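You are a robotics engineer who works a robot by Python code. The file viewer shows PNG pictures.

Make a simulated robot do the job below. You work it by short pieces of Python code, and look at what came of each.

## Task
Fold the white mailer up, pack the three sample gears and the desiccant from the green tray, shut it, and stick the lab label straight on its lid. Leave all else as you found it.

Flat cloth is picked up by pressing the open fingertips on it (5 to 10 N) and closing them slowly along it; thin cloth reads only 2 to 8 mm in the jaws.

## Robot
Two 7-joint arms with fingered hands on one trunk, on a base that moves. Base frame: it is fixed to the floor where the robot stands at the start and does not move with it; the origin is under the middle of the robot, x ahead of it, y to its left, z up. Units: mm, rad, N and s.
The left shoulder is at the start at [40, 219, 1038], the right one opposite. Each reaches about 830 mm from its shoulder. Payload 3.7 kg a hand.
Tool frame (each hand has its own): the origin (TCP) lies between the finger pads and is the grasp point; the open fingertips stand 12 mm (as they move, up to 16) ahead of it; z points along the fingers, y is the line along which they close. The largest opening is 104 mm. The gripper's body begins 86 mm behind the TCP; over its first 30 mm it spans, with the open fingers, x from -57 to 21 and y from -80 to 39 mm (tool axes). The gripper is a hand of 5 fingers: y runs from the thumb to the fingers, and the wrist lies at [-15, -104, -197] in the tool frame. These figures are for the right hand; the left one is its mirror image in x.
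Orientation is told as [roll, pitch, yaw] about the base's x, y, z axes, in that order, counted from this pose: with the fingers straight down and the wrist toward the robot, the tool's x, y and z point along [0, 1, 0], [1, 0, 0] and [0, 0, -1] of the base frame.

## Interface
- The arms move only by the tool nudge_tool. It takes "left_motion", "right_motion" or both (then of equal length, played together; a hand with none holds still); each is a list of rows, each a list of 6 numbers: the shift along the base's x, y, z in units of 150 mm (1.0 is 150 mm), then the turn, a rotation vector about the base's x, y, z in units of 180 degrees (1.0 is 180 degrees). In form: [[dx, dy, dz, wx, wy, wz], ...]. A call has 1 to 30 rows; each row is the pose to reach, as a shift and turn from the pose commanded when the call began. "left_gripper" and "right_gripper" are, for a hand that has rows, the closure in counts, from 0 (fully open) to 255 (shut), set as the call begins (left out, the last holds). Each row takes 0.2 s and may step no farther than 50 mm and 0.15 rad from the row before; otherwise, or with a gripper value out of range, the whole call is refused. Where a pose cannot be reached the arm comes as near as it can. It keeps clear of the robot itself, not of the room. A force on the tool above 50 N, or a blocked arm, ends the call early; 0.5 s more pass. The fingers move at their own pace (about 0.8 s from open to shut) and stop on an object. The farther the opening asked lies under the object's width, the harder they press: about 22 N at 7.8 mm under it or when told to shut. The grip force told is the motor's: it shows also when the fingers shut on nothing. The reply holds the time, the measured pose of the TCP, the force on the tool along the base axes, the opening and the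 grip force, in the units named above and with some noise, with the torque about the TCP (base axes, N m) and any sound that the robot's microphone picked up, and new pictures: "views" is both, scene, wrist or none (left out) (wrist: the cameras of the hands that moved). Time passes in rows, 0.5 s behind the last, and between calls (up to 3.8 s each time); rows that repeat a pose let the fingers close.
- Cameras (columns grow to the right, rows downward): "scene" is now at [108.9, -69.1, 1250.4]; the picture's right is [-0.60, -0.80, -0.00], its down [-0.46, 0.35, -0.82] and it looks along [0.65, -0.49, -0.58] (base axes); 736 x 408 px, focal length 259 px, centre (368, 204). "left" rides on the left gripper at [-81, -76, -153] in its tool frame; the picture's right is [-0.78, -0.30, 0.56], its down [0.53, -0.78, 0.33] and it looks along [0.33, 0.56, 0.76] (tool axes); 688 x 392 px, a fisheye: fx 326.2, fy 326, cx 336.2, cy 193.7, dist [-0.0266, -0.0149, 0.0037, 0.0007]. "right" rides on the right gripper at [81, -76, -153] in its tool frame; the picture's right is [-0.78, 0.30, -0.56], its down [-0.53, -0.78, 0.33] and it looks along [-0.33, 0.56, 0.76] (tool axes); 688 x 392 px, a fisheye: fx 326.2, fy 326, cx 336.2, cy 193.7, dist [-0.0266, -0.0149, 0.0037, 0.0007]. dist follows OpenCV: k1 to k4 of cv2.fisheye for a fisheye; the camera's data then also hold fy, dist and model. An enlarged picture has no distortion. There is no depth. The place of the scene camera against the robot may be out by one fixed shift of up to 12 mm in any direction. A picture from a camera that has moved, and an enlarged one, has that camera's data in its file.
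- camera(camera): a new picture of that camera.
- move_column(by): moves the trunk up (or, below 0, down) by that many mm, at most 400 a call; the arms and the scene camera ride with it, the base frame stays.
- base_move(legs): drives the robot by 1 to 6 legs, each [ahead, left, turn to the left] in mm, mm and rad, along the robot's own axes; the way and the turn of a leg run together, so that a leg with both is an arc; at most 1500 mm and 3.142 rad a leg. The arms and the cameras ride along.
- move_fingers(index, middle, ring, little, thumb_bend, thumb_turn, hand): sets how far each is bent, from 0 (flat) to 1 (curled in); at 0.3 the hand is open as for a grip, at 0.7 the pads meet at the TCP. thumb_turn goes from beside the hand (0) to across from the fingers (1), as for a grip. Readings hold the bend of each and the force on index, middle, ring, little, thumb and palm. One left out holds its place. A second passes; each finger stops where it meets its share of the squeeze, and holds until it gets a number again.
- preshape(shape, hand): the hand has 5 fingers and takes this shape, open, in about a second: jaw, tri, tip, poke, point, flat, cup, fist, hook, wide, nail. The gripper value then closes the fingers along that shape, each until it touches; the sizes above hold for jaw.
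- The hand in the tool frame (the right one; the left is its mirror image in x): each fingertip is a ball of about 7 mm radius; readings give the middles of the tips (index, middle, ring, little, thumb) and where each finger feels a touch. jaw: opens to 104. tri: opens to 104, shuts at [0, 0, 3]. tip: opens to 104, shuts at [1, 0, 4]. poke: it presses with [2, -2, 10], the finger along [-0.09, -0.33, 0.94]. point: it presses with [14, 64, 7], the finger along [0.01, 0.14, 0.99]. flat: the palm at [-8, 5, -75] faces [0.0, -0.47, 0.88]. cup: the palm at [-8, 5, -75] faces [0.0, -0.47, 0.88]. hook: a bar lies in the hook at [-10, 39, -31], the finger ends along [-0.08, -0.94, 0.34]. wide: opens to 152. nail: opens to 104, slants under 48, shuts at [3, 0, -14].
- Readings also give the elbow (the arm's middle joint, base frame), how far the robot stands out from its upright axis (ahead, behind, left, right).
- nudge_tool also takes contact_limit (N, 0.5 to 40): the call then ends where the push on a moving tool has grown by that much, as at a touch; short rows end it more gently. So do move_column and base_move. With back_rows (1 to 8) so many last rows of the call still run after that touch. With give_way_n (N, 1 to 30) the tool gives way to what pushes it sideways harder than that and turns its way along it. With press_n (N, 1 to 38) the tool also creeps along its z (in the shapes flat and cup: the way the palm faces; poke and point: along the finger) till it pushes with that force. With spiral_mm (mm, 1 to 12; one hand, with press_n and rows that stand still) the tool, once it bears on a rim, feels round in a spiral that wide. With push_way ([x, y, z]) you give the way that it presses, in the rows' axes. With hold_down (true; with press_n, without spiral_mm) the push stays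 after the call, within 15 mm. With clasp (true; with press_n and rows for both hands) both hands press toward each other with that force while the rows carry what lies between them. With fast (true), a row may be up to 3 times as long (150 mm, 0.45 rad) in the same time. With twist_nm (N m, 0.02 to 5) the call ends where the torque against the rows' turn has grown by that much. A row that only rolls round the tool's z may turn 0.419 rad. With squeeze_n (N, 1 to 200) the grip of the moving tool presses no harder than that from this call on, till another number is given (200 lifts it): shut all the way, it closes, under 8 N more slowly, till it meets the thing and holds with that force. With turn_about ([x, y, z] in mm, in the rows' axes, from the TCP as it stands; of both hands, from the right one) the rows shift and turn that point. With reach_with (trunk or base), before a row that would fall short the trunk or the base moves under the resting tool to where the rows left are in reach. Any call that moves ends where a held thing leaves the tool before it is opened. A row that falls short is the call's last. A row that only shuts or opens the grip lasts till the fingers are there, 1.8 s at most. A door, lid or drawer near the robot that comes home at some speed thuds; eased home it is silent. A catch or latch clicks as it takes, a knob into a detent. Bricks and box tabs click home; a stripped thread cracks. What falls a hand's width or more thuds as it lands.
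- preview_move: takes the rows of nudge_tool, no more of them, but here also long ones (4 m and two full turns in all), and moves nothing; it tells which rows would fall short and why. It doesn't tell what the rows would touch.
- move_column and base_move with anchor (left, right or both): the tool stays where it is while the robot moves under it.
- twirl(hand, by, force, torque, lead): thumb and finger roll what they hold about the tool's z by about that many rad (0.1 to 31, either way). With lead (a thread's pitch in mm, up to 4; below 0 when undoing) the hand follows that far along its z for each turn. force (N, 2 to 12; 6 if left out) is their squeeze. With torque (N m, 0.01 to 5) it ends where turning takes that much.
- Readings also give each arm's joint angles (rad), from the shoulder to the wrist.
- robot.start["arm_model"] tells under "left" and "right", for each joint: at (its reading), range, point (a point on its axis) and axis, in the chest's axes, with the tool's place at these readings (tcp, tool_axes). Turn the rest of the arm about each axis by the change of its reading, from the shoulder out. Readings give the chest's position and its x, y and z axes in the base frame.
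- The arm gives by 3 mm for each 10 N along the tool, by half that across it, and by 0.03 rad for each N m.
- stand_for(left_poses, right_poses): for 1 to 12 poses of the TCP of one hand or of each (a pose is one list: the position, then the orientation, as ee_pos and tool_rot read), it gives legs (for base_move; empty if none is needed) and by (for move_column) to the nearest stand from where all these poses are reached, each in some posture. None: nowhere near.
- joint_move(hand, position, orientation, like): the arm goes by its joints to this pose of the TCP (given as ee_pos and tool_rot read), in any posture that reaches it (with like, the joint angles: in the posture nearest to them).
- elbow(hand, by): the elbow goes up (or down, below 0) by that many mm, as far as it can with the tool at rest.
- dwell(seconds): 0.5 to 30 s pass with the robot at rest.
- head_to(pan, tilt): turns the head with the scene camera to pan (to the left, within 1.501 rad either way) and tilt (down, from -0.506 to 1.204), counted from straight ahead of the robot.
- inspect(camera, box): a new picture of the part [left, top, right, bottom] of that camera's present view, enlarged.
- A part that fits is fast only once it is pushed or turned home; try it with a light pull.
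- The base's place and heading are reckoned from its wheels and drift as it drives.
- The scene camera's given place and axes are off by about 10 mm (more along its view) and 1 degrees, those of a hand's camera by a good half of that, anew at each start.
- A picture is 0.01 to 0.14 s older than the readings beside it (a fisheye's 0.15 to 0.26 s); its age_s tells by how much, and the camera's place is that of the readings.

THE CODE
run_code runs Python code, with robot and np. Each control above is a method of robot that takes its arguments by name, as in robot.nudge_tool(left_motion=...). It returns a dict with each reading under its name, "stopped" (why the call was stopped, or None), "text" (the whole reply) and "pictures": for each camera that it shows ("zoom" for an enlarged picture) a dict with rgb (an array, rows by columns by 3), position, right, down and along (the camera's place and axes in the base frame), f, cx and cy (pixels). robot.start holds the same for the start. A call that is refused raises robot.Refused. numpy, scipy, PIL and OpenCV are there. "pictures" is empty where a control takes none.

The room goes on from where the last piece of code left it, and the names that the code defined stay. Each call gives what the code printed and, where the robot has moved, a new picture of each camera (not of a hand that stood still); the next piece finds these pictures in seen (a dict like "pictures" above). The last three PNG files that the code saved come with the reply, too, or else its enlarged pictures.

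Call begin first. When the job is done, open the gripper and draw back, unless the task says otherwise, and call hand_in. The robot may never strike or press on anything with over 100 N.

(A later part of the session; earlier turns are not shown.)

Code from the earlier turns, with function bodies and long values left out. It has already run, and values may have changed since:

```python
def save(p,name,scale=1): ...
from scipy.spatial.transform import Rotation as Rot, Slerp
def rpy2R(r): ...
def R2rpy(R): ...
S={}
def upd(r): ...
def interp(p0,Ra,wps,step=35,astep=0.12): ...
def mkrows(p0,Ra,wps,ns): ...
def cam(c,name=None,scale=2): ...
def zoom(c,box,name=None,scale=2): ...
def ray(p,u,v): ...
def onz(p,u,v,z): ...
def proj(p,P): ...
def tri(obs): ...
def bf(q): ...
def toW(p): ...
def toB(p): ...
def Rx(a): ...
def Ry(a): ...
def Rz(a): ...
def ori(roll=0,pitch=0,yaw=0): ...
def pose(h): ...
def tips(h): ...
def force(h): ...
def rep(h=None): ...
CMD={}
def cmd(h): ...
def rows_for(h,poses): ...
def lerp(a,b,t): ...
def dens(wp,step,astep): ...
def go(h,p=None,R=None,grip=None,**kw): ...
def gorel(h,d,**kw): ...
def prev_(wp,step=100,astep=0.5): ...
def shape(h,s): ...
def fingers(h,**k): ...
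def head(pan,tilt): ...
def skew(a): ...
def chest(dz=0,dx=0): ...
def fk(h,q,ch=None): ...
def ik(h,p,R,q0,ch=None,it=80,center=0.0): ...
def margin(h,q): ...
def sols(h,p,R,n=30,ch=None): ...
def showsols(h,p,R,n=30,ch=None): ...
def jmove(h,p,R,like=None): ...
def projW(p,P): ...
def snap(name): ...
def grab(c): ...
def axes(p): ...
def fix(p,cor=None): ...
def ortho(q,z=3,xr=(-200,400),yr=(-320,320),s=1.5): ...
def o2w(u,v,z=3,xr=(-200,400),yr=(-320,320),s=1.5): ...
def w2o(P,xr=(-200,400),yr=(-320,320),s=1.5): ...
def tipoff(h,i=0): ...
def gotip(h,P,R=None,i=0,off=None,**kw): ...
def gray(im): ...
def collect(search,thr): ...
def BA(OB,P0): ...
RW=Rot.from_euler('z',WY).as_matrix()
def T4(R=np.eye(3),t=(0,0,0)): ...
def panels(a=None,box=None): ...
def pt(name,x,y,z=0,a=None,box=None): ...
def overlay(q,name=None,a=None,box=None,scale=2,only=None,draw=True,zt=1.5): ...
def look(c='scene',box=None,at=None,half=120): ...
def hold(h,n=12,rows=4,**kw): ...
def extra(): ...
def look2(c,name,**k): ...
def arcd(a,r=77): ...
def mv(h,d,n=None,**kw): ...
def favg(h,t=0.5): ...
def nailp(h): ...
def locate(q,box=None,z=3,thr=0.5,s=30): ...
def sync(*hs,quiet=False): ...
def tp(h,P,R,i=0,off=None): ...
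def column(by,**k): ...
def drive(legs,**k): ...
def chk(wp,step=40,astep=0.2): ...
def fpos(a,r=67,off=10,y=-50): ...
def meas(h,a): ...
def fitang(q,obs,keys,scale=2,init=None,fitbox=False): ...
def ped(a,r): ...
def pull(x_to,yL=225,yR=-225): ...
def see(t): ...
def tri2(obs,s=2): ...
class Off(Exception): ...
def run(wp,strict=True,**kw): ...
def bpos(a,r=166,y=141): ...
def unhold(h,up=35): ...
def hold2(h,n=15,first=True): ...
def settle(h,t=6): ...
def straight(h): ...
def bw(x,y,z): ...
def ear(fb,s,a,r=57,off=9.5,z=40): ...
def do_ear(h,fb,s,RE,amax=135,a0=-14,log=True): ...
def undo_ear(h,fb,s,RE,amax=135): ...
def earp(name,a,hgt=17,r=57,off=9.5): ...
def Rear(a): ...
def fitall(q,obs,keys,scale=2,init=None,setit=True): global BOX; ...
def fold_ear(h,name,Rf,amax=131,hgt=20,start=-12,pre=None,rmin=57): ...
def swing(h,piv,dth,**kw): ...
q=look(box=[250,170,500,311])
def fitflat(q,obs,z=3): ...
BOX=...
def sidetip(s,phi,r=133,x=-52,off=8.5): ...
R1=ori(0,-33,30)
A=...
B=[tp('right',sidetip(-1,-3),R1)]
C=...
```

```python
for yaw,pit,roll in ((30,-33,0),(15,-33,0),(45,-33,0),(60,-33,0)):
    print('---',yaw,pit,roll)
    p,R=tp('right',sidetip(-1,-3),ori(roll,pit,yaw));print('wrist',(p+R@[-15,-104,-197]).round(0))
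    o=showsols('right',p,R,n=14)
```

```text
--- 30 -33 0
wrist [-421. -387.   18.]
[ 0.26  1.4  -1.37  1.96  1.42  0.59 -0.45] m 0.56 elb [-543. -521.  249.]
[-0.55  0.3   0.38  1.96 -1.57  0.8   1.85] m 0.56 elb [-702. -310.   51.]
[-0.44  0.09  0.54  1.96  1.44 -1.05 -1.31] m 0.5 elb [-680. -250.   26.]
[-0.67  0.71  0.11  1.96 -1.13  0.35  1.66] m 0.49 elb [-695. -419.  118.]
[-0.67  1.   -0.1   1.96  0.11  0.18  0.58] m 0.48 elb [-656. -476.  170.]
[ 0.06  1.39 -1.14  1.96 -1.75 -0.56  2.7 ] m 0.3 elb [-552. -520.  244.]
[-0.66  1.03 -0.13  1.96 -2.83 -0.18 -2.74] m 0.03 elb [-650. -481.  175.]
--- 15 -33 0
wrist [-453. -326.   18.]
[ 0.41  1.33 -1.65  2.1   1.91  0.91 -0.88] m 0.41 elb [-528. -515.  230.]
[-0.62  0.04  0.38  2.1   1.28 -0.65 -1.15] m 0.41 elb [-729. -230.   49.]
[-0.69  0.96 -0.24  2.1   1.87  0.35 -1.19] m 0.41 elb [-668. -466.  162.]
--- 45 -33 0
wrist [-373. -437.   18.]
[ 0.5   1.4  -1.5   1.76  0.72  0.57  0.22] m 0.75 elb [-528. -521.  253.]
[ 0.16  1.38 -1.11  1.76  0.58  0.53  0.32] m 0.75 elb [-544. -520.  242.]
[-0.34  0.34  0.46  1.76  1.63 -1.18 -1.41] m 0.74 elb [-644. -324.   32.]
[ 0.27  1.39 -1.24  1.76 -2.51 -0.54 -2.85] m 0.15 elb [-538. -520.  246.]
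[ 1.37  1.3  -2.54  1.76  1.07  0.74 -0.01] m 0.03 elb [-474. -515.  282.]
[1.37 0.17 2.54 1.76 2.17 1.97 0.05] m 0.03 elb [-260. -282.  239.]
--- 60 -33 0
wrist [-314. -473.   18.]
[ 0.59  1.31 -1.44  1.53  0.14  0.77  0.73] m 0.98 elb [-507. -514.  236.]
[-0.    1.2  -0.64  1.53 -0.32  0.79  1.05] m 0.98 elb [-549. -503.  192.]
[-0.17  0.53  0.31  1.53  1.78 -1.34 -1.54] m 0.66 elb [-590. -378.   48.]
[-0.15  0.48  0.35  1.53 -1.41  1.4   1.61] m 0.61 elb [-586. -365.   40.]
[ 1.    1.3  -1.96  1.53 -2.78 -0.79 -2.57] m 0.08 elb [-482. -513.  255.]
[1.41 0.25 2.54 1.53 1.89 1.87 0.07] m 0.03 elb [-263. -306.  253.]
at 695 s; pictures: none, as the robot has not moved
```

```python
R1=ori(0,-33,36)
def chkq(h,q,wps,step=15,astep=0.1,center=0.05):
    """follow wps from posture q with my own IK"""
    q=np.array(q,float);prev=fk(h,q)[:2];worst=(9,);me=0;ey=0;jump=0;k=0
    for p,R in wps:
        n=max(1,int(np.ceil(max(np.linalg.norm(p-prev[0])/step,Rot.from_matrix(R@prev[1].T).magnitude()/astep))))
        for i in range(n):
            a=lerp(prev,(p,R),(i+1)/n);q2,e=ik(h,a[0],a[1],q,center=center);jump=max(jump,np.abs(q2-q).max());q=q2;m=margin(h,q);me=max(me,e);ey=max(ey,abs(fk(h,q)[2][3][1]));k+=1
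            if m.min()<worst[0]: worst=(round(float(m.min()),2),int(m.argmin())+1,k)
        prev=(p,R)
    print(h,'worst',worst,'of',k,'err',round(me,3),'jump',round(jump,2),'elbow|y|',round(ey),'q',q.round(2));return q
g=tp('right',[-225,-305,100],R1)
qg,e=ik('right',g[0],g[1],[0.4,1.4,-1.4,1.85,1.1,0.58,-0.1],center=0.2);print(qg.round(2),e)
A=[tp('right',[-215,-300,-16],R1)]
B=[tp('right',sidetip(-1,-3),R1)]
C=[tp('right',sidetip(-1,f,x=np.interp(f,[45,100],[-52,-25])),ori(0,np.interp(f,[10,45,100],[-33,-20,-5]),np.interp(f,[35,100],[36,72]))) for f in range(5,101,5)]
chkq('right',qg,A+B);chkq('right',qg,A+B+C)
gotip('right',[-110,-270,120],ori(0,20,55))
q0=np.array(S['right_joint angles'])
for t in np.linspace(0,1,7):
    p,R,P,X=fk('right',q0+(qg-q0)*t);print((p+R@tipoff('right')).round(0),p.round(0),P[3].round(0),P[5].round(0))
```

```text
[ 0.34  1.82 -1.32  2.03  0.91  0.65  0.24] 5.366248001697394e-07
right worst (0.51, 4, 1) of 13 err 0.0 jump 0.07 elbow|y| 529 q [ 0.1   1.4  -1.13  1.89  1.09  0.51 -0.15]
right worst (0.13, 2, 34) of 34 err 0.0 jump 0.38 elbow|y| 529 q [-0.76  2.43  0.27  1.92  0.09  0.46  1.48]
R p [-159.7 -362.5  127.7] rpy [-0.1 20.4 55. ] F [ 0.3 -0.5 -0.5] idx [-112.6 -274.5  117.1] thb [-152.4 -320.7  142.6] w 50.8 ff [0.0, 0.0, 0.0, 0.0, 0.1, 0.0] elb [-430. -503.  286.]
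  >> left_touch: [[-14.8, 67.4, 5.1], -, -, -, -]
[-113. -274.  119.] [-160. -362.  130.] [-430. -501.  289.] [-165. -393.  352.]
[ -77. -304.   72.] [-142. -381.   71.] [-465. -514.  280.] [-189. -414.  288.]
[ -65. -333.   44.] [-138. -401.   29.] [-500. -523.  283.] [-225. -433.  232.]
[ -76. -350.   34.] [-149. -412.    3.] [-531. -528.  295.] [-269. -450.  188.]
[-108. -349.   40.] [-175. -408.   -6.] [-556. -530.  316.] [-318. -464.  157.]
[-159. -332.   61.] [-217. -388.    1.] [-573. -529.  344.] [-371. -475.  138.]
[-226. -307.   97.] [-273. -356.   23.] [-580. -524.  376.] [-422. -483.  132.]
at 697 s; pictures: scene, right, left
```

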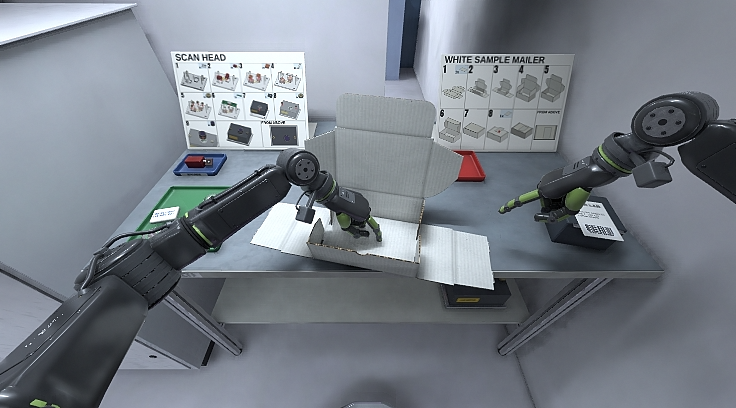

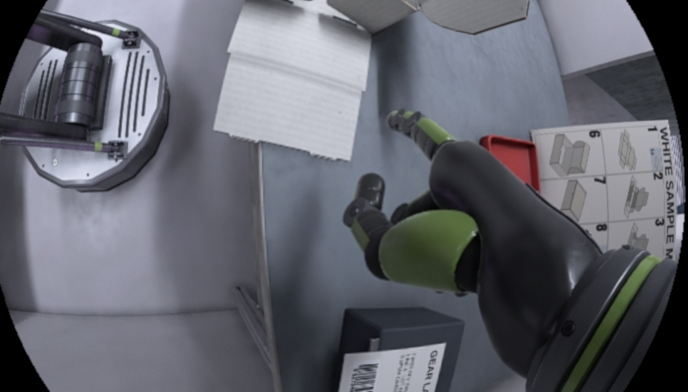

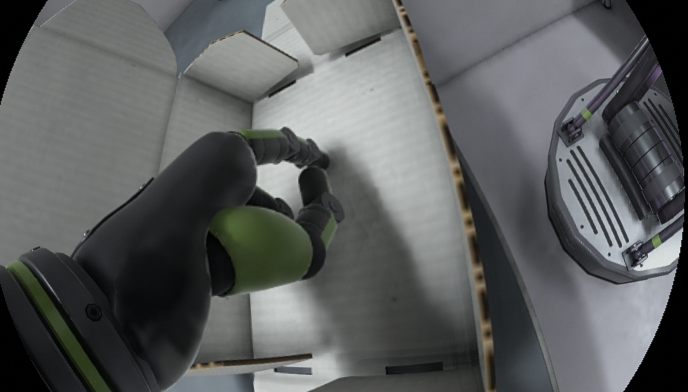

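```python
def elb(h,by):
    upd(robot.elbow(hand=h,by=by));print('elbow',toW(S[h+'_elbow']).round(0),S[h+'_joint angles'],S['stopped'])
gotip('right',[-190,-300,130],ori(0,0,55));print(S['right_joint angles'])
elb('right',-150)
W=[tp('right',[-215,-300,100],ori(0,-20,45)),tp('right',[-225,-305,70],R1)]
print(prev_({'right':W}))
chkq('right',S['right_joint angles'],W)
chkq('right',S['right_joint angles'],W+A+B+C)
```

```text
R p [-237.7 -387.9  106.6] rpy [ 0.   0.3 55.3] F [1.1 0.6 0.1] idx [-192.4 -301.6  130.6] thb [-234.9 -352.2  133.8] w 50.8 ff [0.0, 0.0, 0.0, 0.0, 0.0, 0.0] elb [-574. -533.  331.]
  >> left_touch: [[-14.9, 66.7, 5.8], -, -, -, -]
[1.035, 1.669, -1.114, 1.92, 2.068, -1.025, -0.874]
elbow [-573. -529.  275.] [2.566, 1.724, -2.496, 1.92, 1.908, -1.203, -0.785] None
every row is in reach
right fingertips at the last pose, as now bent (base frame): [[412.0, -202.0, 889.0], [350.0, -288.0, 860.0], [357.0, -303.0, 864.0], [363.0, -314.0, 867.0], [367.0, -235.0, 856.0]]
right worst (0.03, 3, 9) of 9 err 0.114 jump 0.46 elbow|y| 528 q [ 2.25  2.26 -2.54  1.99  2.26 -0.62 -1.45]
right worst (0.03, 3, 29) of 42 err 0.601 jump 0.88 elbow|y| 531 q [ 1.09  1.09 -1.06  1.91  1.78 -1.08 -0.6 ]
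at 701 s; pictures: scene, right
```

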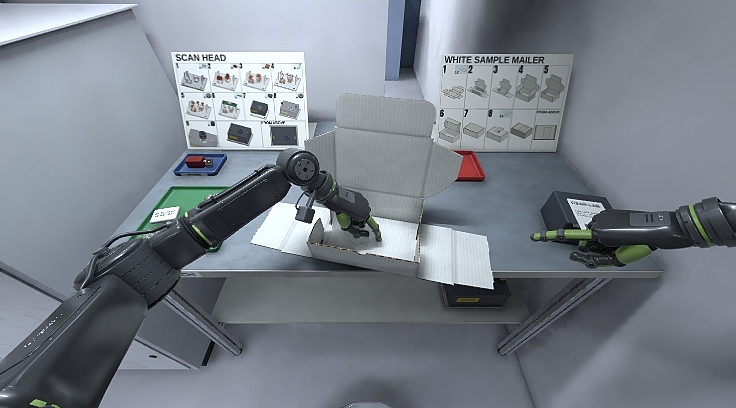

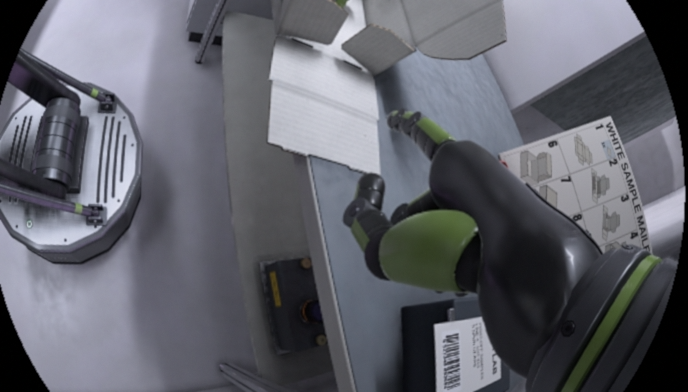

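```python
elb('right',56)
def handpts(h):
    s=1 if h=='right' else -1
    P=[list(t)+[9] for t in S[h+'_fingertips']]
    P+=[[s*x,y,z,12] for x in(-48,14) for y,z in((35,-40),(35,-70),(-40,-60),(-45,-120),(10,-120))]
    P+=[[s*-15,-104,-197,55],[s*81,-76,-153,32],[s*-15,-60,-150,45]]
    return np.array(P,float)
OBS={'table':([-186,-680,-40],[420,700,0]),'disp':([-150,-575,0],[25,-435,85])}
def clear(h,p,R):
    P=handpts(h);Wp=p+P[:,:3]@R.T;o={}
    for k,(lo,hi) in OBS.items():
        d=np.linalg.norm(np.maximum(0,np.maximum(np.array(lo)-Wp,Wp-np.array(hi))),axis=1)-P[:,3];o[k]=int(d.min())
    return o
def jpath(h,q1,n=9):
    q0=np.array(S[h+'_joint angles'])
    for t in np.linspace(0,1,n):
        p,R,P,X=fk(h,q0+(np.array(q1)-q0)*t);print((p+R@tipoff(h)).round(0),'elb',P[3].round(0),clear(h,p,R))
g=tp('right',[-235,-305,130],R1)
qg,e=ik('right',g[0],g[1],[0.5,1.8,-1.5,2.0,1.1,0.58,-0.1],center=0.1);print(qg.round(2),e)
jpath('right',qg)
for w in A+B+C[::3]: print(clear('right',*w))
```

```text
elbow [-573. -533.  319.] [1.581, 1.656, -1.63, 1.918, 2.018, -1.063, -0.852] None
[ 0.41  1.92 -1.35  2.11  0.88  0.64  0.3 ] 3.6146194165317946e-07
[-193. -300.  131.] elb [-574. -531.  319.] {'table': 122, 'disp': 72}
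[-165. -331.  101.] elb [-584. -530.  322.] {'table': 92, 'disp': 32}
[-148. -360.   83.] elb [-593. -529.  328.] {'table': 73, 'disp': 12}
[-140. -380.   75.] elb [-601. -528.  337.] {'table': 62, 'disp': 8}
[-140. -389.   77.] elb [-606. -526.  348.] {'table': 58, 'disp': 13}
[-149. -384.   86.] elb [-609. -525.  361.] {'table': 62, 'disp': 23}
[-168. -366.   98.] elb [-609. -522.  375.] {'table': 74, 'disp': 39}
[-196. -338.  113.] elb [-605. -520.  390.] {'table': 95, 'disp': 61}
[-235. -305.  130.] elb [-598. -517.  405.] {'table': 113, 'disp': 99}
{'table': 20, 'disp': 89}
{'table': 11, 'disp': 125}
{'table': 12, 'disp': 124}
{'table': 27, 'disp': 128}
{'table': 53, 'disp': 137}
{'table': 78, 'disp': 132}
{'table': 100, 'disp': 128}
{'table': 111, 'disp': 144}
{'table': 118, 'disp': 175}
at 704 s; pictures: scene
```

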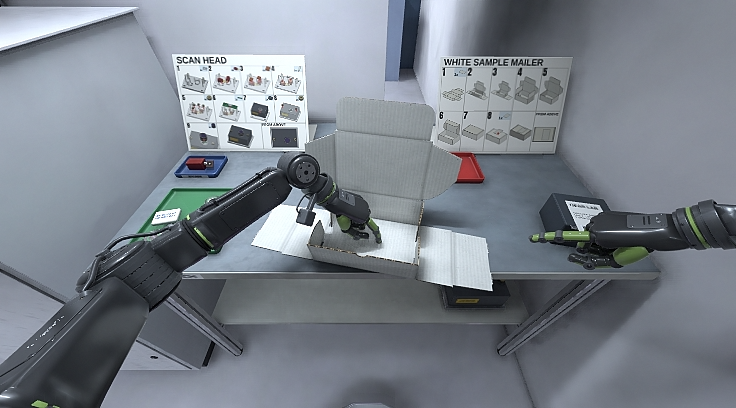

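```python
gotip('right',[-200,-290,180])
print(S['right_joint angles'],chest()[0].round(0))
g=tp('right',[-235,-305,150],R1)
qg,e=ik('right',g[0],g[1],[0.5,1.8,-1.5,2.0,1.1,0.58,-0.1],center=0.0);print(qg.round(2),e)
jpath('right',qg)
```

```text
R p [-247.2 -375.3  156.3] rpy [-0.   0.5 55.3] F [-0.1 -0.6  1.1] idx [-201.8 -289.   180. ] thb [-244.3 -339.5  183.4] w 50.8 ff [0.0, 0.0, 0.1, 0.0, 0.0, 0.0] elb [-578. -530.  318.]
  >> left_touch: [[-15.3, 67.0, 5.2], -, -, -, -]
[1.641, 1.674, -1.508, 1.976, 2.028, -1.201, -0.728] [-597.    5.  316.]
[ 0.43  1.98 -1.33  2.15  0.85  0.63  0.37] 9.24011647590511e-05
[-203. -288.  180.] elb [-580. -530.  317.] {'table': 172, 'disp': 121}
[-167. -320.  149.] elb [-592. -529.  320.] {'table': 140, 'disp': 78}
[-143. -353.  128.] elb [-603. -528.  327.] {'table': 118, 'disp': 51}
[-132. -378.  118.] elb [-612. -526.  338.] {'table': 101, 'disp': 39}
[-132. -390.  117.] elb [-618. -523.  351.] {'table': 94, 'disp': 36}
[-141. -387.  121.] elb [-622. -521.  366.] {'table': 93, 'disp': 40}
[-161. -369.  129.] elb [-621. -518.  383.] {'table': 99, 'disp': 50}
[-192. -340.  139.] elb [-617. -514.  401.] {'table': 114, 'disp': 69}
[-235. -305.  150.] elb [-608. -510.  418.] {'table': 131, 'disp': 105}
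at 705 s; pictures: scene, right, left
```

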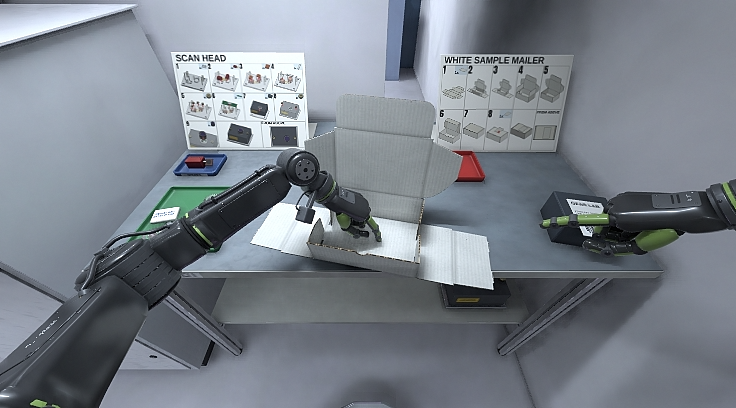

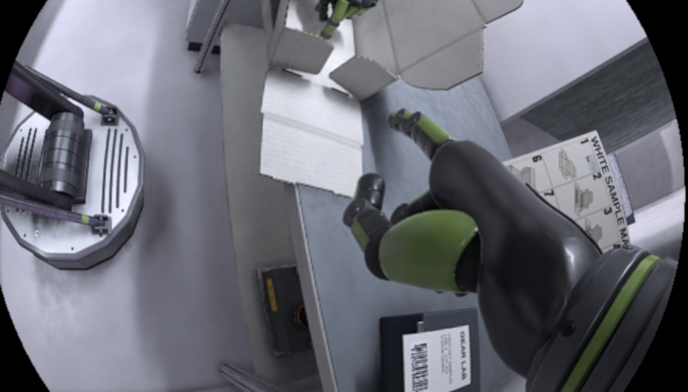

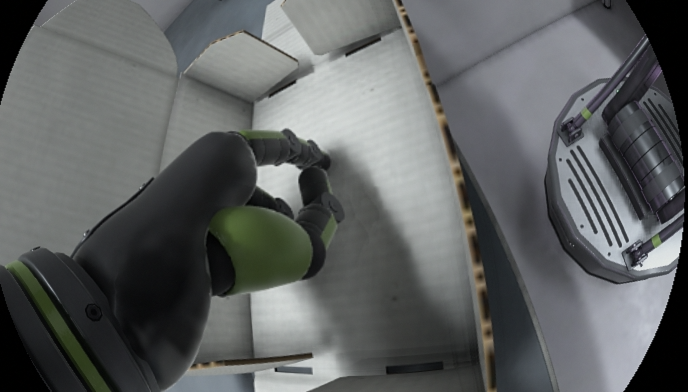

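```python
def jgo(h,p,R,q):
    upd(robot.joint_move(hand=h,position=[float(x) for x in toB(p)],orientation=[float(x) for x in R2rpy(RW@R)],like=[float(x) for x in q]))
    CMD.pop(h,None); rep(h); print(S[h+'_joint angles'])
jgo('right',g[0],g[1],qg)
run({'right':[tp('right',[-225,-300,40],R1)]},quiet=True);sync('right',quiet=True)
run({'right':A},contact_limit=4);print(S['right_joint angles'])
run({'right':B},contact_limit=3,step=10);print(S['right_joint angles'])
rep('left')
q=look(box=[300,170,560,317]);overlay(q,'a.png')
```

```text
R p [-283.1 -354.4   75.8] rpy [ -0.1 -33.   35.9] F [-0.5 -0.1  0.6] idx [-235.4 -305.   149. ] thb [-284.9 -333.4  115.5] w 50.8 ff [0.1, 0.0, 0.0, 0.1, 0.0, 0.1] elb [-610. -512.  417.]
  >> left_touch: [[-14.6, 67.7, 4.2], -, -, -, -]
[0.443, 1.99, -1.33, 2.166, 0.85, 0.613, 0.37]
R p [-261.7 -349.1  -94.9] rpy [  0.1 -32.9  36.3] F [-0.4  0.1  0.2] idx [-214.1 -299.4  -21.8] thb [-263.5 -328.1  -55.1] w 50.8 ff [0.1, 0.1, 0.0, 0.0, 0.0, 0.1] elb [-544. -526.  270.]
  >> left_touch: [[-15.1, 67.9, 4.5], -, -, -, -]
[0.393, 1.475, -1.477, 1.73, 0.899, 0.682, 0.12]
R p [-252.2 -282.3  -90.8] rpy [  0.1 -32.9  36.3] F [-0.1 -0.3  1.3] idx [-204.6 -232.7  -17.7] thb [-254.  -261.4  -51. ] w 50.8 ff [0.0, 0.1, 0.1, 0.1, 0.1, 0.0] elb [-535. -524.  251.]
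  >> left_touch: [[-15.1, 68.7, 4.9], -, -, -, -]
[0.363, 1.408, -1.414, 1.89, 1.15, 0.532, -0.187]
L p [-92.9  41.6  10.8] rpy [ -0.1   2.7 -85.7] F [-0.   1.3 15.7] idx [-102.6  -22.6    8.8] thb [-107.6    9.2   36.2] w 95.8 ff [15.6, 0.1, 0.0, 0.0, 0.0, 0.1] elb [-293.  341.  176.]
  >> left_touch: [[-15.1, 68.7, 4.9], -, -, -, -]
at 717 s; pictures: scene, right, left, a.png
```

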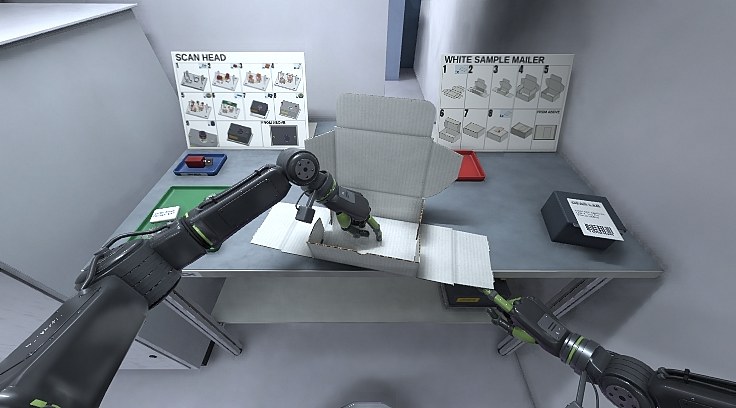

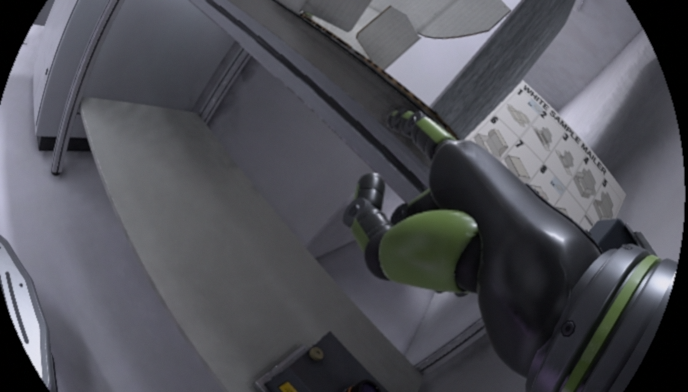

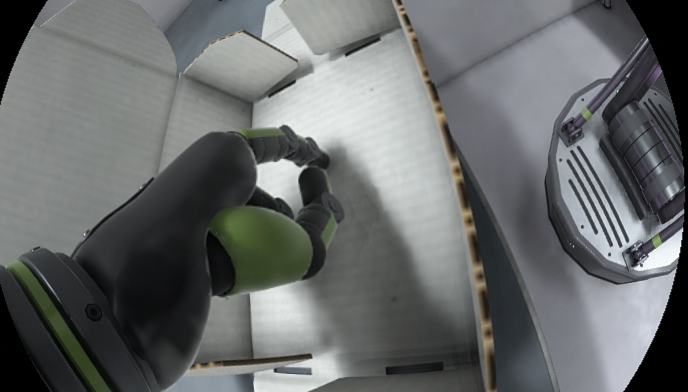

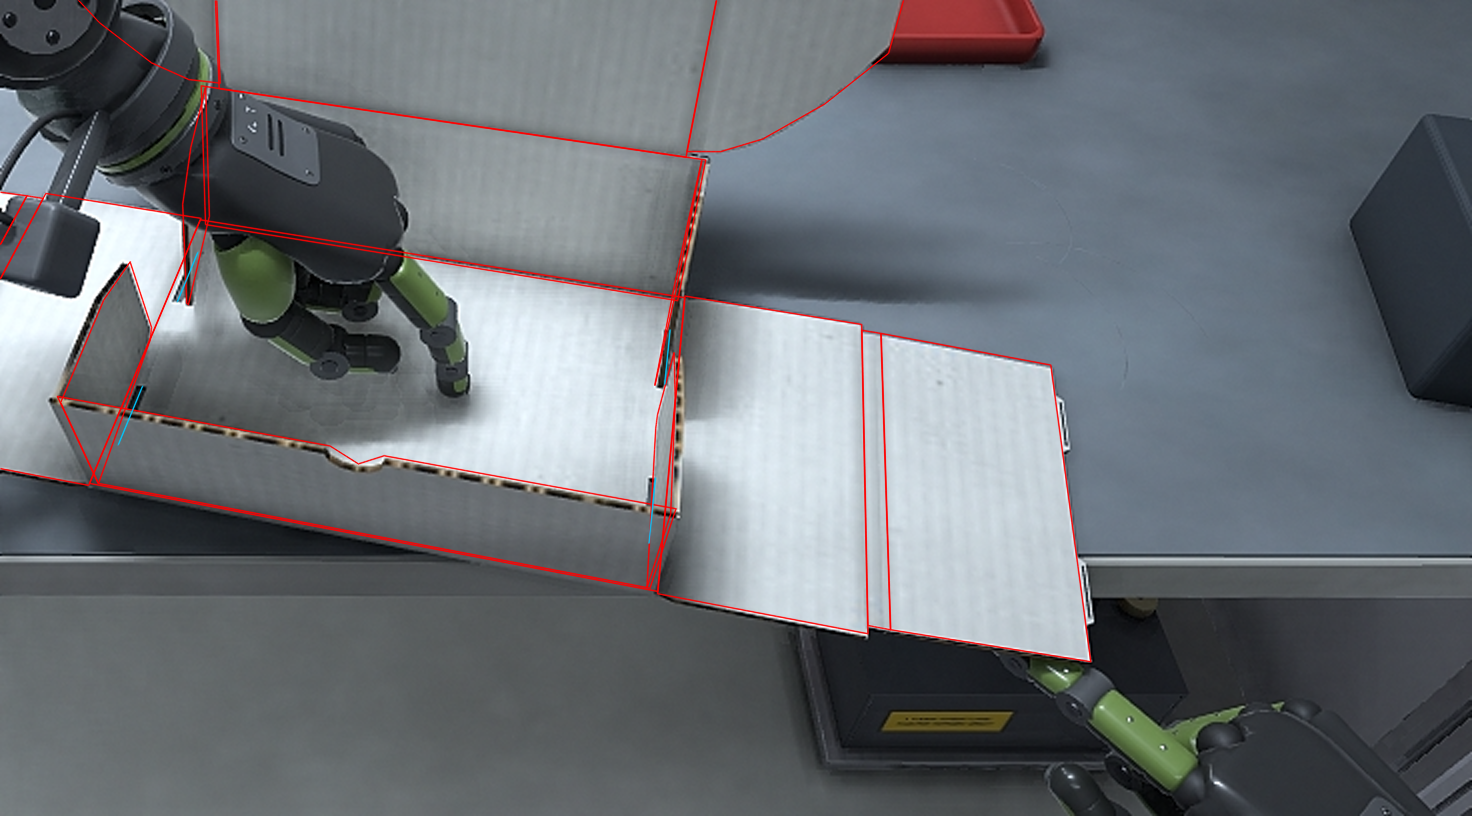

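```python
def Cp(f): return tp('right',sidetip(-1,f,x=np.interp(f,[25,70],[-52,-25])),ori(0,np.interp(f,[10,100],[-33,-20]),np.interp(f,[30,100],[36,66])))
C=[Cp(f) for f in range(5,101,5)]
chkq('right',S['right_joint angles'],C)
print([clear('right',*w)['table'] for w in C])
run({'right':[Cp(f) for f in range(2,53,5)]},step=12,contact_limit=6);rep('left');print(S['right_joint angles'])
q=look(box=[300,150,560,297]);overlay(q,'a.png',a={'sR':42,'tR':14,'iR':12})
```

```text
right worst (0.34, 4, 9) of 21 err 0.0 jump 0.64 elbow|y| 531 q [ 0.73  1.17 -0.86  1.98 -1.29  0.76  2.42]
[12, 17, 22, 26, 33, 39, 46, 54, 62, 71, 75, 79, 83, 88, 93, 98, 102, 104, 105, 105]
R p [-223.2 -254.5   35.2] rpy [  0.1 -26.8  45.4] F [-1.3 -1.5 -0.5] idx [-177.3 -196.2   98.7] thb [-225.4 -231.1   73.6] w 50.4 ff [0.8, 0.0, 0.0, 0.0, 0.0, 0.0] elb [-553. -532.  315.]
  >> left_touch: [[-14.3, 66.9, 4.7], -, -, -, -]
  >> right_touch: [[11.8, 102.3, -22.4], -, -, -, -]
L p [-93.   41.6  11.1] rpy [ -0.    2.7 -85.6] F [ 0.5  2.1 15.6] idx [-102.5  -21.     7.6] thb [-107.7    9.2   36.5] w 95.8 ff [15.3, 0.1, 0.0, 0.0, 0.0, 0.1] elb [-293.  341.  176.]
  >> left_touch: [[-14.3, 66.9, 4.7], -, -, -, -]
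  >> right_touch: [[11.8, 102.3, -22.4], -, -, -, -]
[0.237, 1.604, -0.846, 2.166, 0.047, 0.138, 1.115]
at 723 s; pictures: scene, right, a.png
```

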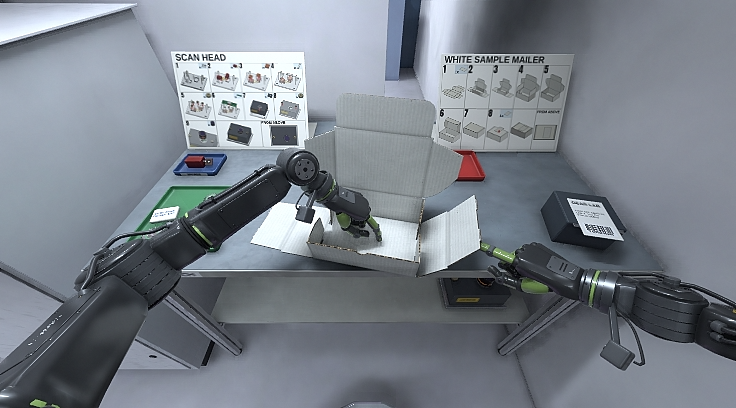

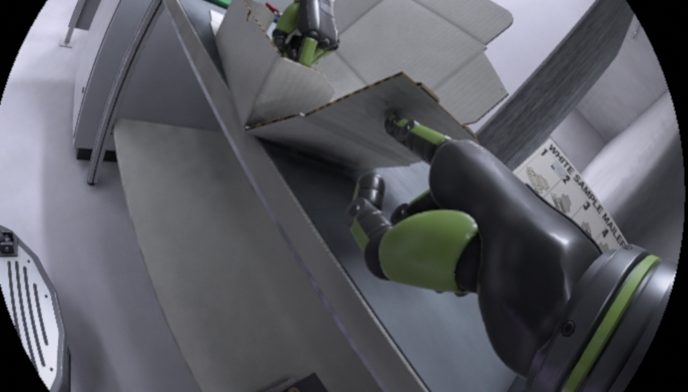

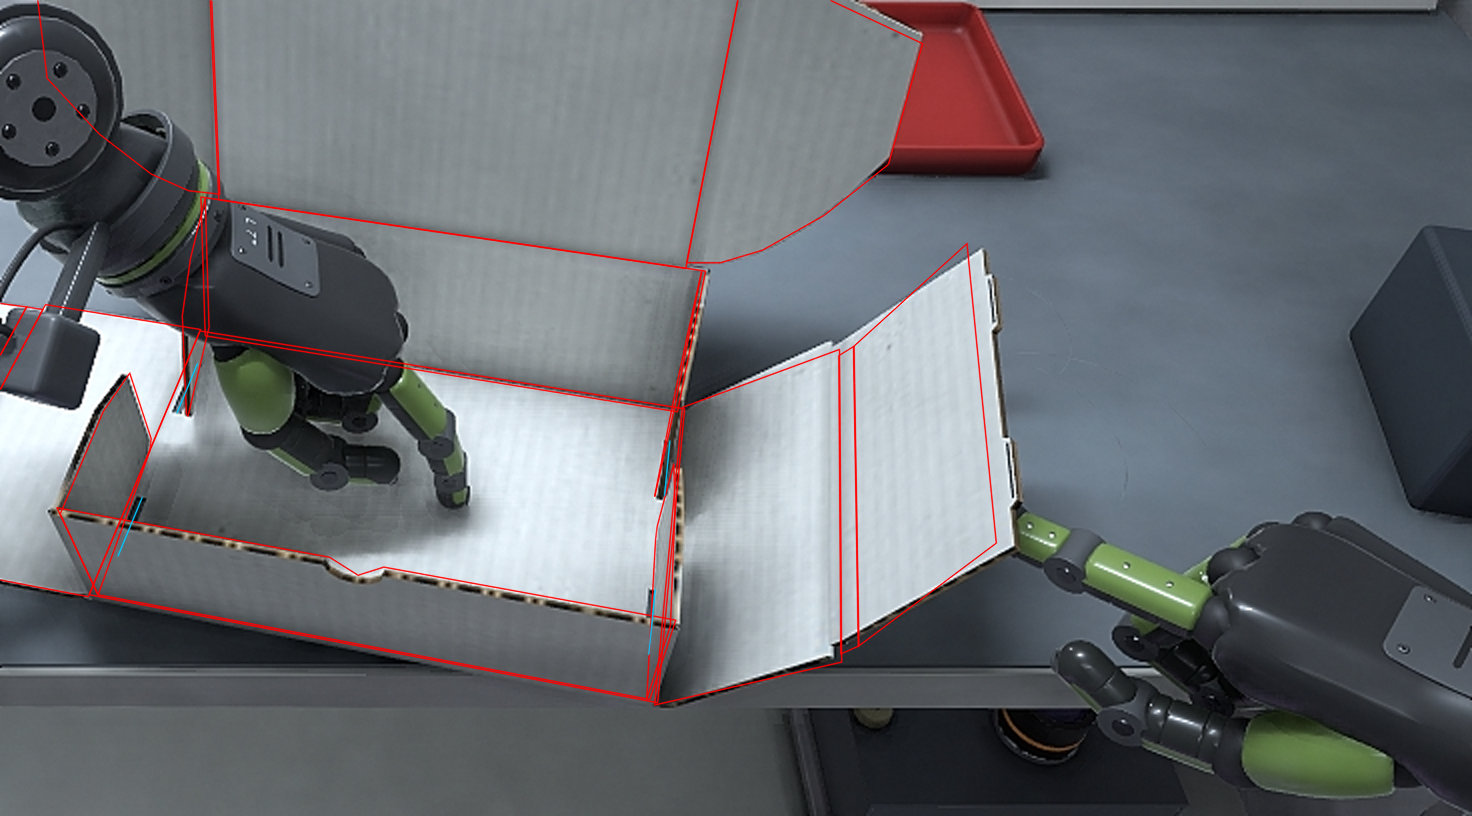

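```python
run({'right':[Cp(f) for f in range(56,97,4)]},step=12,contact_limit=6);rep('left');print(S['right_joint angles'])
q=look(box=[300,150,560,297]);overlay(q,'a.png',a={'sR':89,'tR':9,'iR':8})
```

```text
R p [-175.  -179.    80.6] rpy [  0.1 -20.7  64.4] F [-1.1 -1.1 -0.2] idx [-157.3  -98.9  136. ] thb [-182.9 -154.   117.1] w 49.7 ff [1.3, 0.0, 0.0, 0.0, 0.0, 0.1] elb [-473. -506.  222.]
  >> left_touch: [[-15.2, 66.9, 5.0], -, -, -, -]
  >> right_touch: [[22.1, 102.1, -22.6], -, -, -, -]
L p [-92.9  41.5  11.3] rpy [ -0.1   2.7 -85.7] F [-0.   1.4 15.2] idx [-102.4  -21.1    7.8] thb [-107.6    9.1   36.7] w 0.1 ff [14.9, 0.1, 0.0, 0.1, 0.0, 0.0] elb [-294.  341.  175.]
  >> left_touch: [[-15.2, 66.9, 5.0], -, -, -, -]
  >> right_touch: [[22.1, 102.1, -22.6], -, -, -, -]
[0.665, 1.192, -0.796, 2.019, -1.307, 0.742, 2.449]
at 728 s; pictures: scene, right, left, a.png
```

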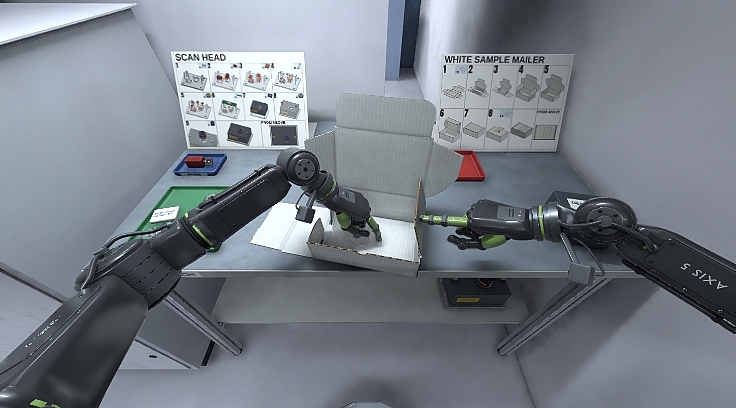

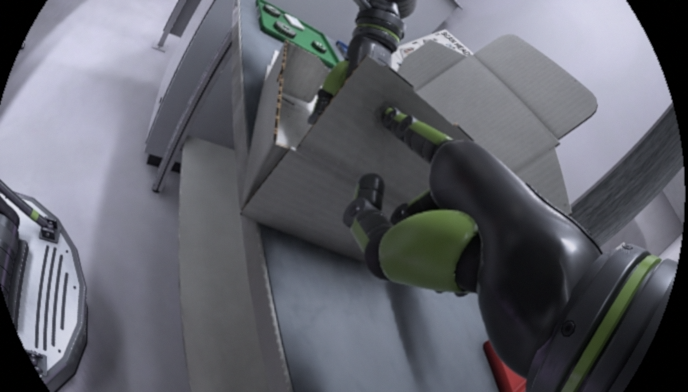

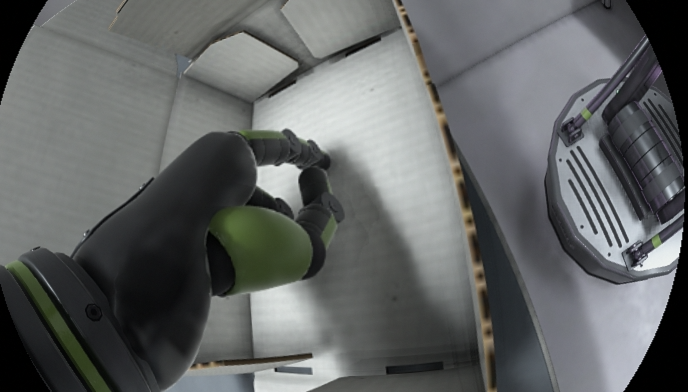

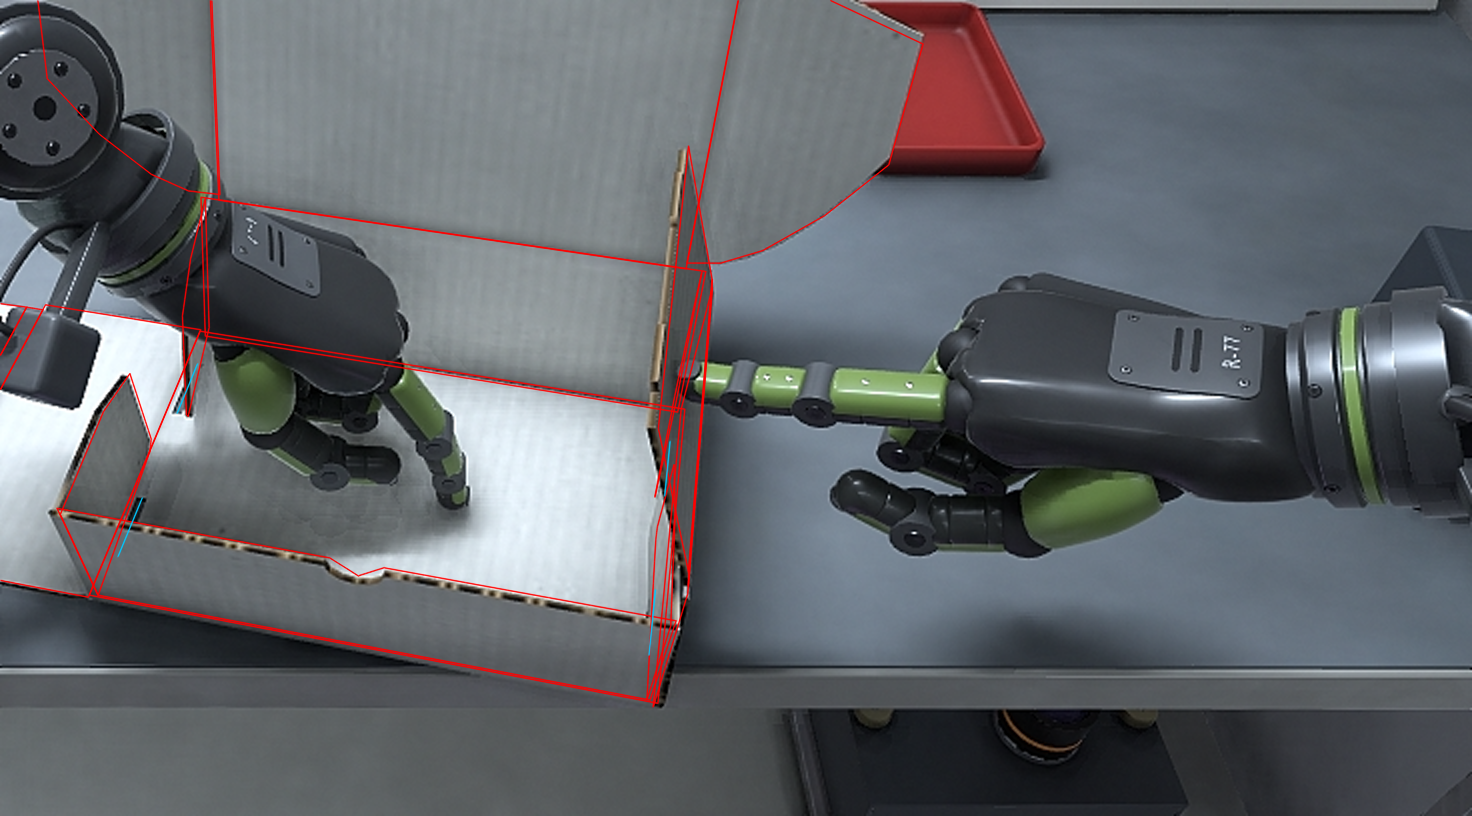

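```python
def uz(s,u,z,x=0): return bw(x,s*(117-u),z)
Rb=ori(0,-20,66)
run({'right':[tp('right',sidetip(-1,f,x=-25),Rb) for f in (85,75,65,55)]+[tp('right',uz(-1,-125,110,-25),Rb),tp('right',uz(-1,-135,160,-25),Rb)]},step=15)
print(clear('right',*pose('right')))
shape('right','jaw')
go('right',grip=105);settle('right');rep('right');print(S['right_joint angles'])
q=look(box=[300,150,560,297]);overlay(q,'a.png',a={'sR':60,'tR':0,'iR':0})
```

```text
R p [-193.8 -320.3  104.3] rpy [  0.2 -20.3  66. ] F [-0.1  0.   0.3] idx [-172.2 -240.3  160.8] thb [-202.3 -295.3  140.7] w 50.9 ff [0.0, 0.0, 0.0, 0.0, 0.1, 0.0] elb [-532. -529.  288.]
  >> left_touch: [[-15.0, 67.8, 4.6], -, -, -, -]
{'table': 132, 'disp': 66}
jaw [0.3, 0.33, 0.34, 0.43, 0.32, 0.96] [[6.3, 59.5, 2.6], [-11.0, 55.0, 5.2], [-27.6, 53.6, 2.2], [-44.5, 44.8, -13.1], [1.7, -54.7, 3.6]]
R p [-194.1 -321.1  103.8] rpy [  0.3 -20.3  65.9] F [-0.2 -0.3  0. ] idx [-184.4 -285.1  113.2] thb [-207.5 -352.9   87.5] w 62.3 ff [0.0, 0.0, 0.0, 0.0, 0.0, 0.0] elb [-535. -531.  291.]
  >> left_touch: [[-14.9, 68.1, 4.9], -, -, -, -]
right [[5.8, 37.1, 3.9], [-10.7, 38.5, 4.4], [-27.1, 37.9, 0.4], [-43.0, 39.8, -12.4], [-0.7, -38.0, 3.3]]
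R p [-194.2 -321.3  103.7] rpy [  0.3 -20.3  65.9] F [-0.2  0.   0.1] idx [-184.7 -285.9  112.9] thb [-207.6 -353.1   87.4] w 61.9 ff [0.1, 0.0, 0.0, 0.0, 0.1, 0.1] elb [-535. -531.  291.]
  >> left_touch: [[-15.0, 67.2, 4.7], -, -, -, -]
[0.463, 1.485, -0.595, 1.789, -0.731, 0.956, 1.873]
at 736 s; pictures: scene, right, a.png
```

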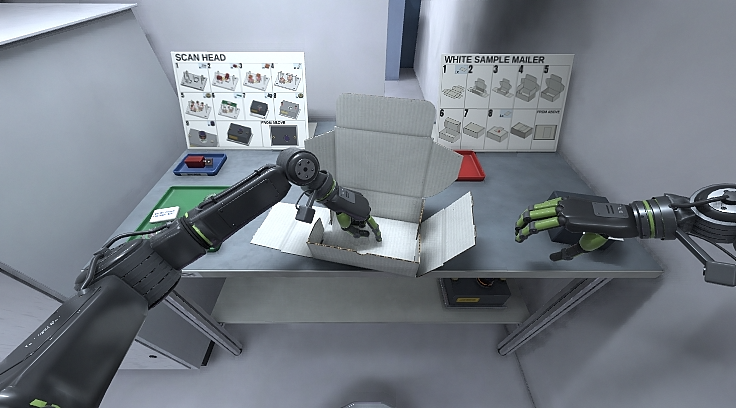

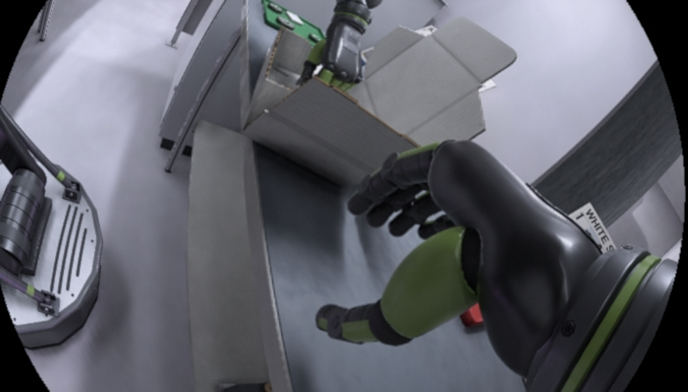

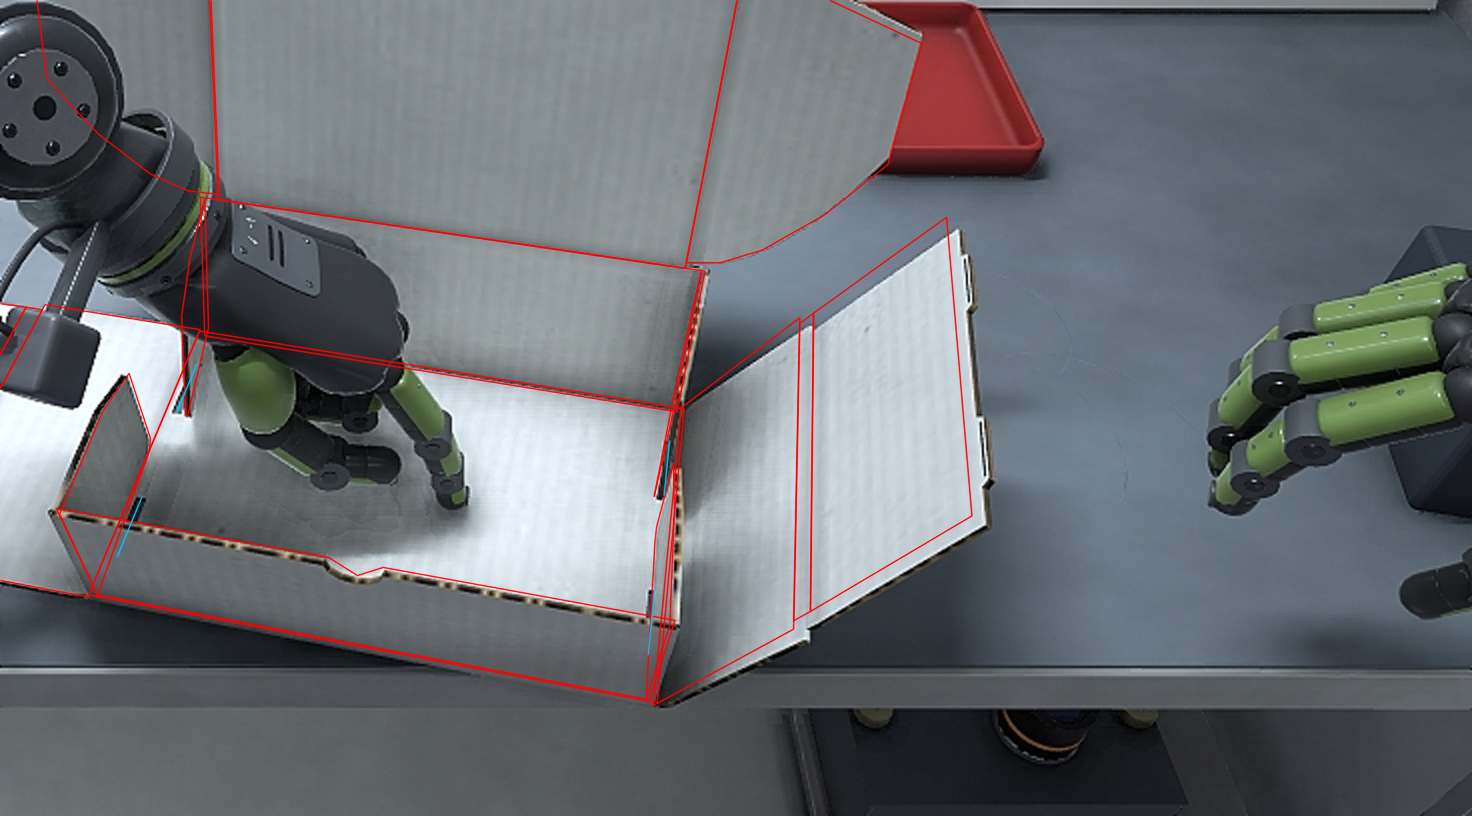

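```python
OFFM=np.array([-11,38.3,4.2])
def rolltip(al,r=55):
    t=np.radians(min(90,al*0.55));a=np.radians(al)
    return np.array([0,81.5])+8.5*np.array([np.sin(t),np.cos(t)])+r*np.array([np.sin(a),np.cos(a)])+8.5*np.array([-np.cos(a),np.sin(a)])
def hp(h,u,z,p,x=0,off=None):
    s=-1 if h=='right' else 1;off=np.array(OFFM if off is None else off,float)*[-s,1,1]
    return tp(h,uz(s,u,z,x),ori(0,p,BOX[2]-s*90),off=off)
def arc1(h):
    W=[hp(h,-125,125,-30)]
    for f in range(55,96,8):
        c,sn=np.cos(np.radians(f)),np.sin(np.radians(f));W.append(hp(h,-(138*c+10*sn),1.5+138*sn-10*c,-35))
    return W
def arc2(h,als): return [hp(h,*rolltip(a),np.interp(a,[17,45,70,90,110],[-35,-32,-23,-19,-15])) for a in als]
W=arc1('right')+arc2('right',range(20,111,10))
chkq('right',S['right_joint angles'],W);print([clear('right',*w)['disp'] for w in W])
run({'right':arc1('right')[:1]},quiet=True);sync('right',quiet=True)
run({'right':arc1('right')[1:]+arc2('right',[20,30,40,50,60])},step=12,contact_limit=7);rep('left')
q=look(box=[300,150,500,263]);overlay(q,'a.png',a={'sR':90,'tR':33,'iR':27},only=['sR','tR','iR','front','back'])
```

```text
right worst (0.68, 7, 27) of 27 err 0.0 jump 0.08 elbow|y| 526 q [ 1.39  0.88 -1.6   1.76 -1.1   0.68  2.33]
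[90, 60, 71, 82, 93, 104, 114, 124, 132, 139, 149, 163, 176, 181, 185, 188, 189]
R p [-136.3 -101.   109.9] rpy [  0.4 -27.   77.7] F [ 0.  -0.5  2.5] idx [-134.   -64.   124.4] thb [-144.2 -132.3   90.2] w 62.5 ff [2.0, 0.3, 0.1, 0.1, 0.0, 0.1] elb [-394. -455.  195.]
  >> left_touch: [[-15.2, 68.6, 5.1], -, -, -, -]
  >> right_touch: [[10.6, 41.6, 11.8], -, -, -, -]
L p [-93.   42.7  11.4] rpy [ -0.1   2.8 -85.8] F [-0.4  1.7 14.1] idx [-102.1  -20.5    8.2] thb [-107.7   10.3   36.8] w 0.0 ff [14.4, 0.0, 0.0, 0.0, 0.0, 0.0] elb [-294.  341.  175.]
  >> left_touch: [[-15.2, 68.6, 5.1], -, -, -, -]
  >> right_touch: [[10.6, 41.6, 11.8], -, -, -, -]
at 747 s; pictures: scene, right, a.png
```

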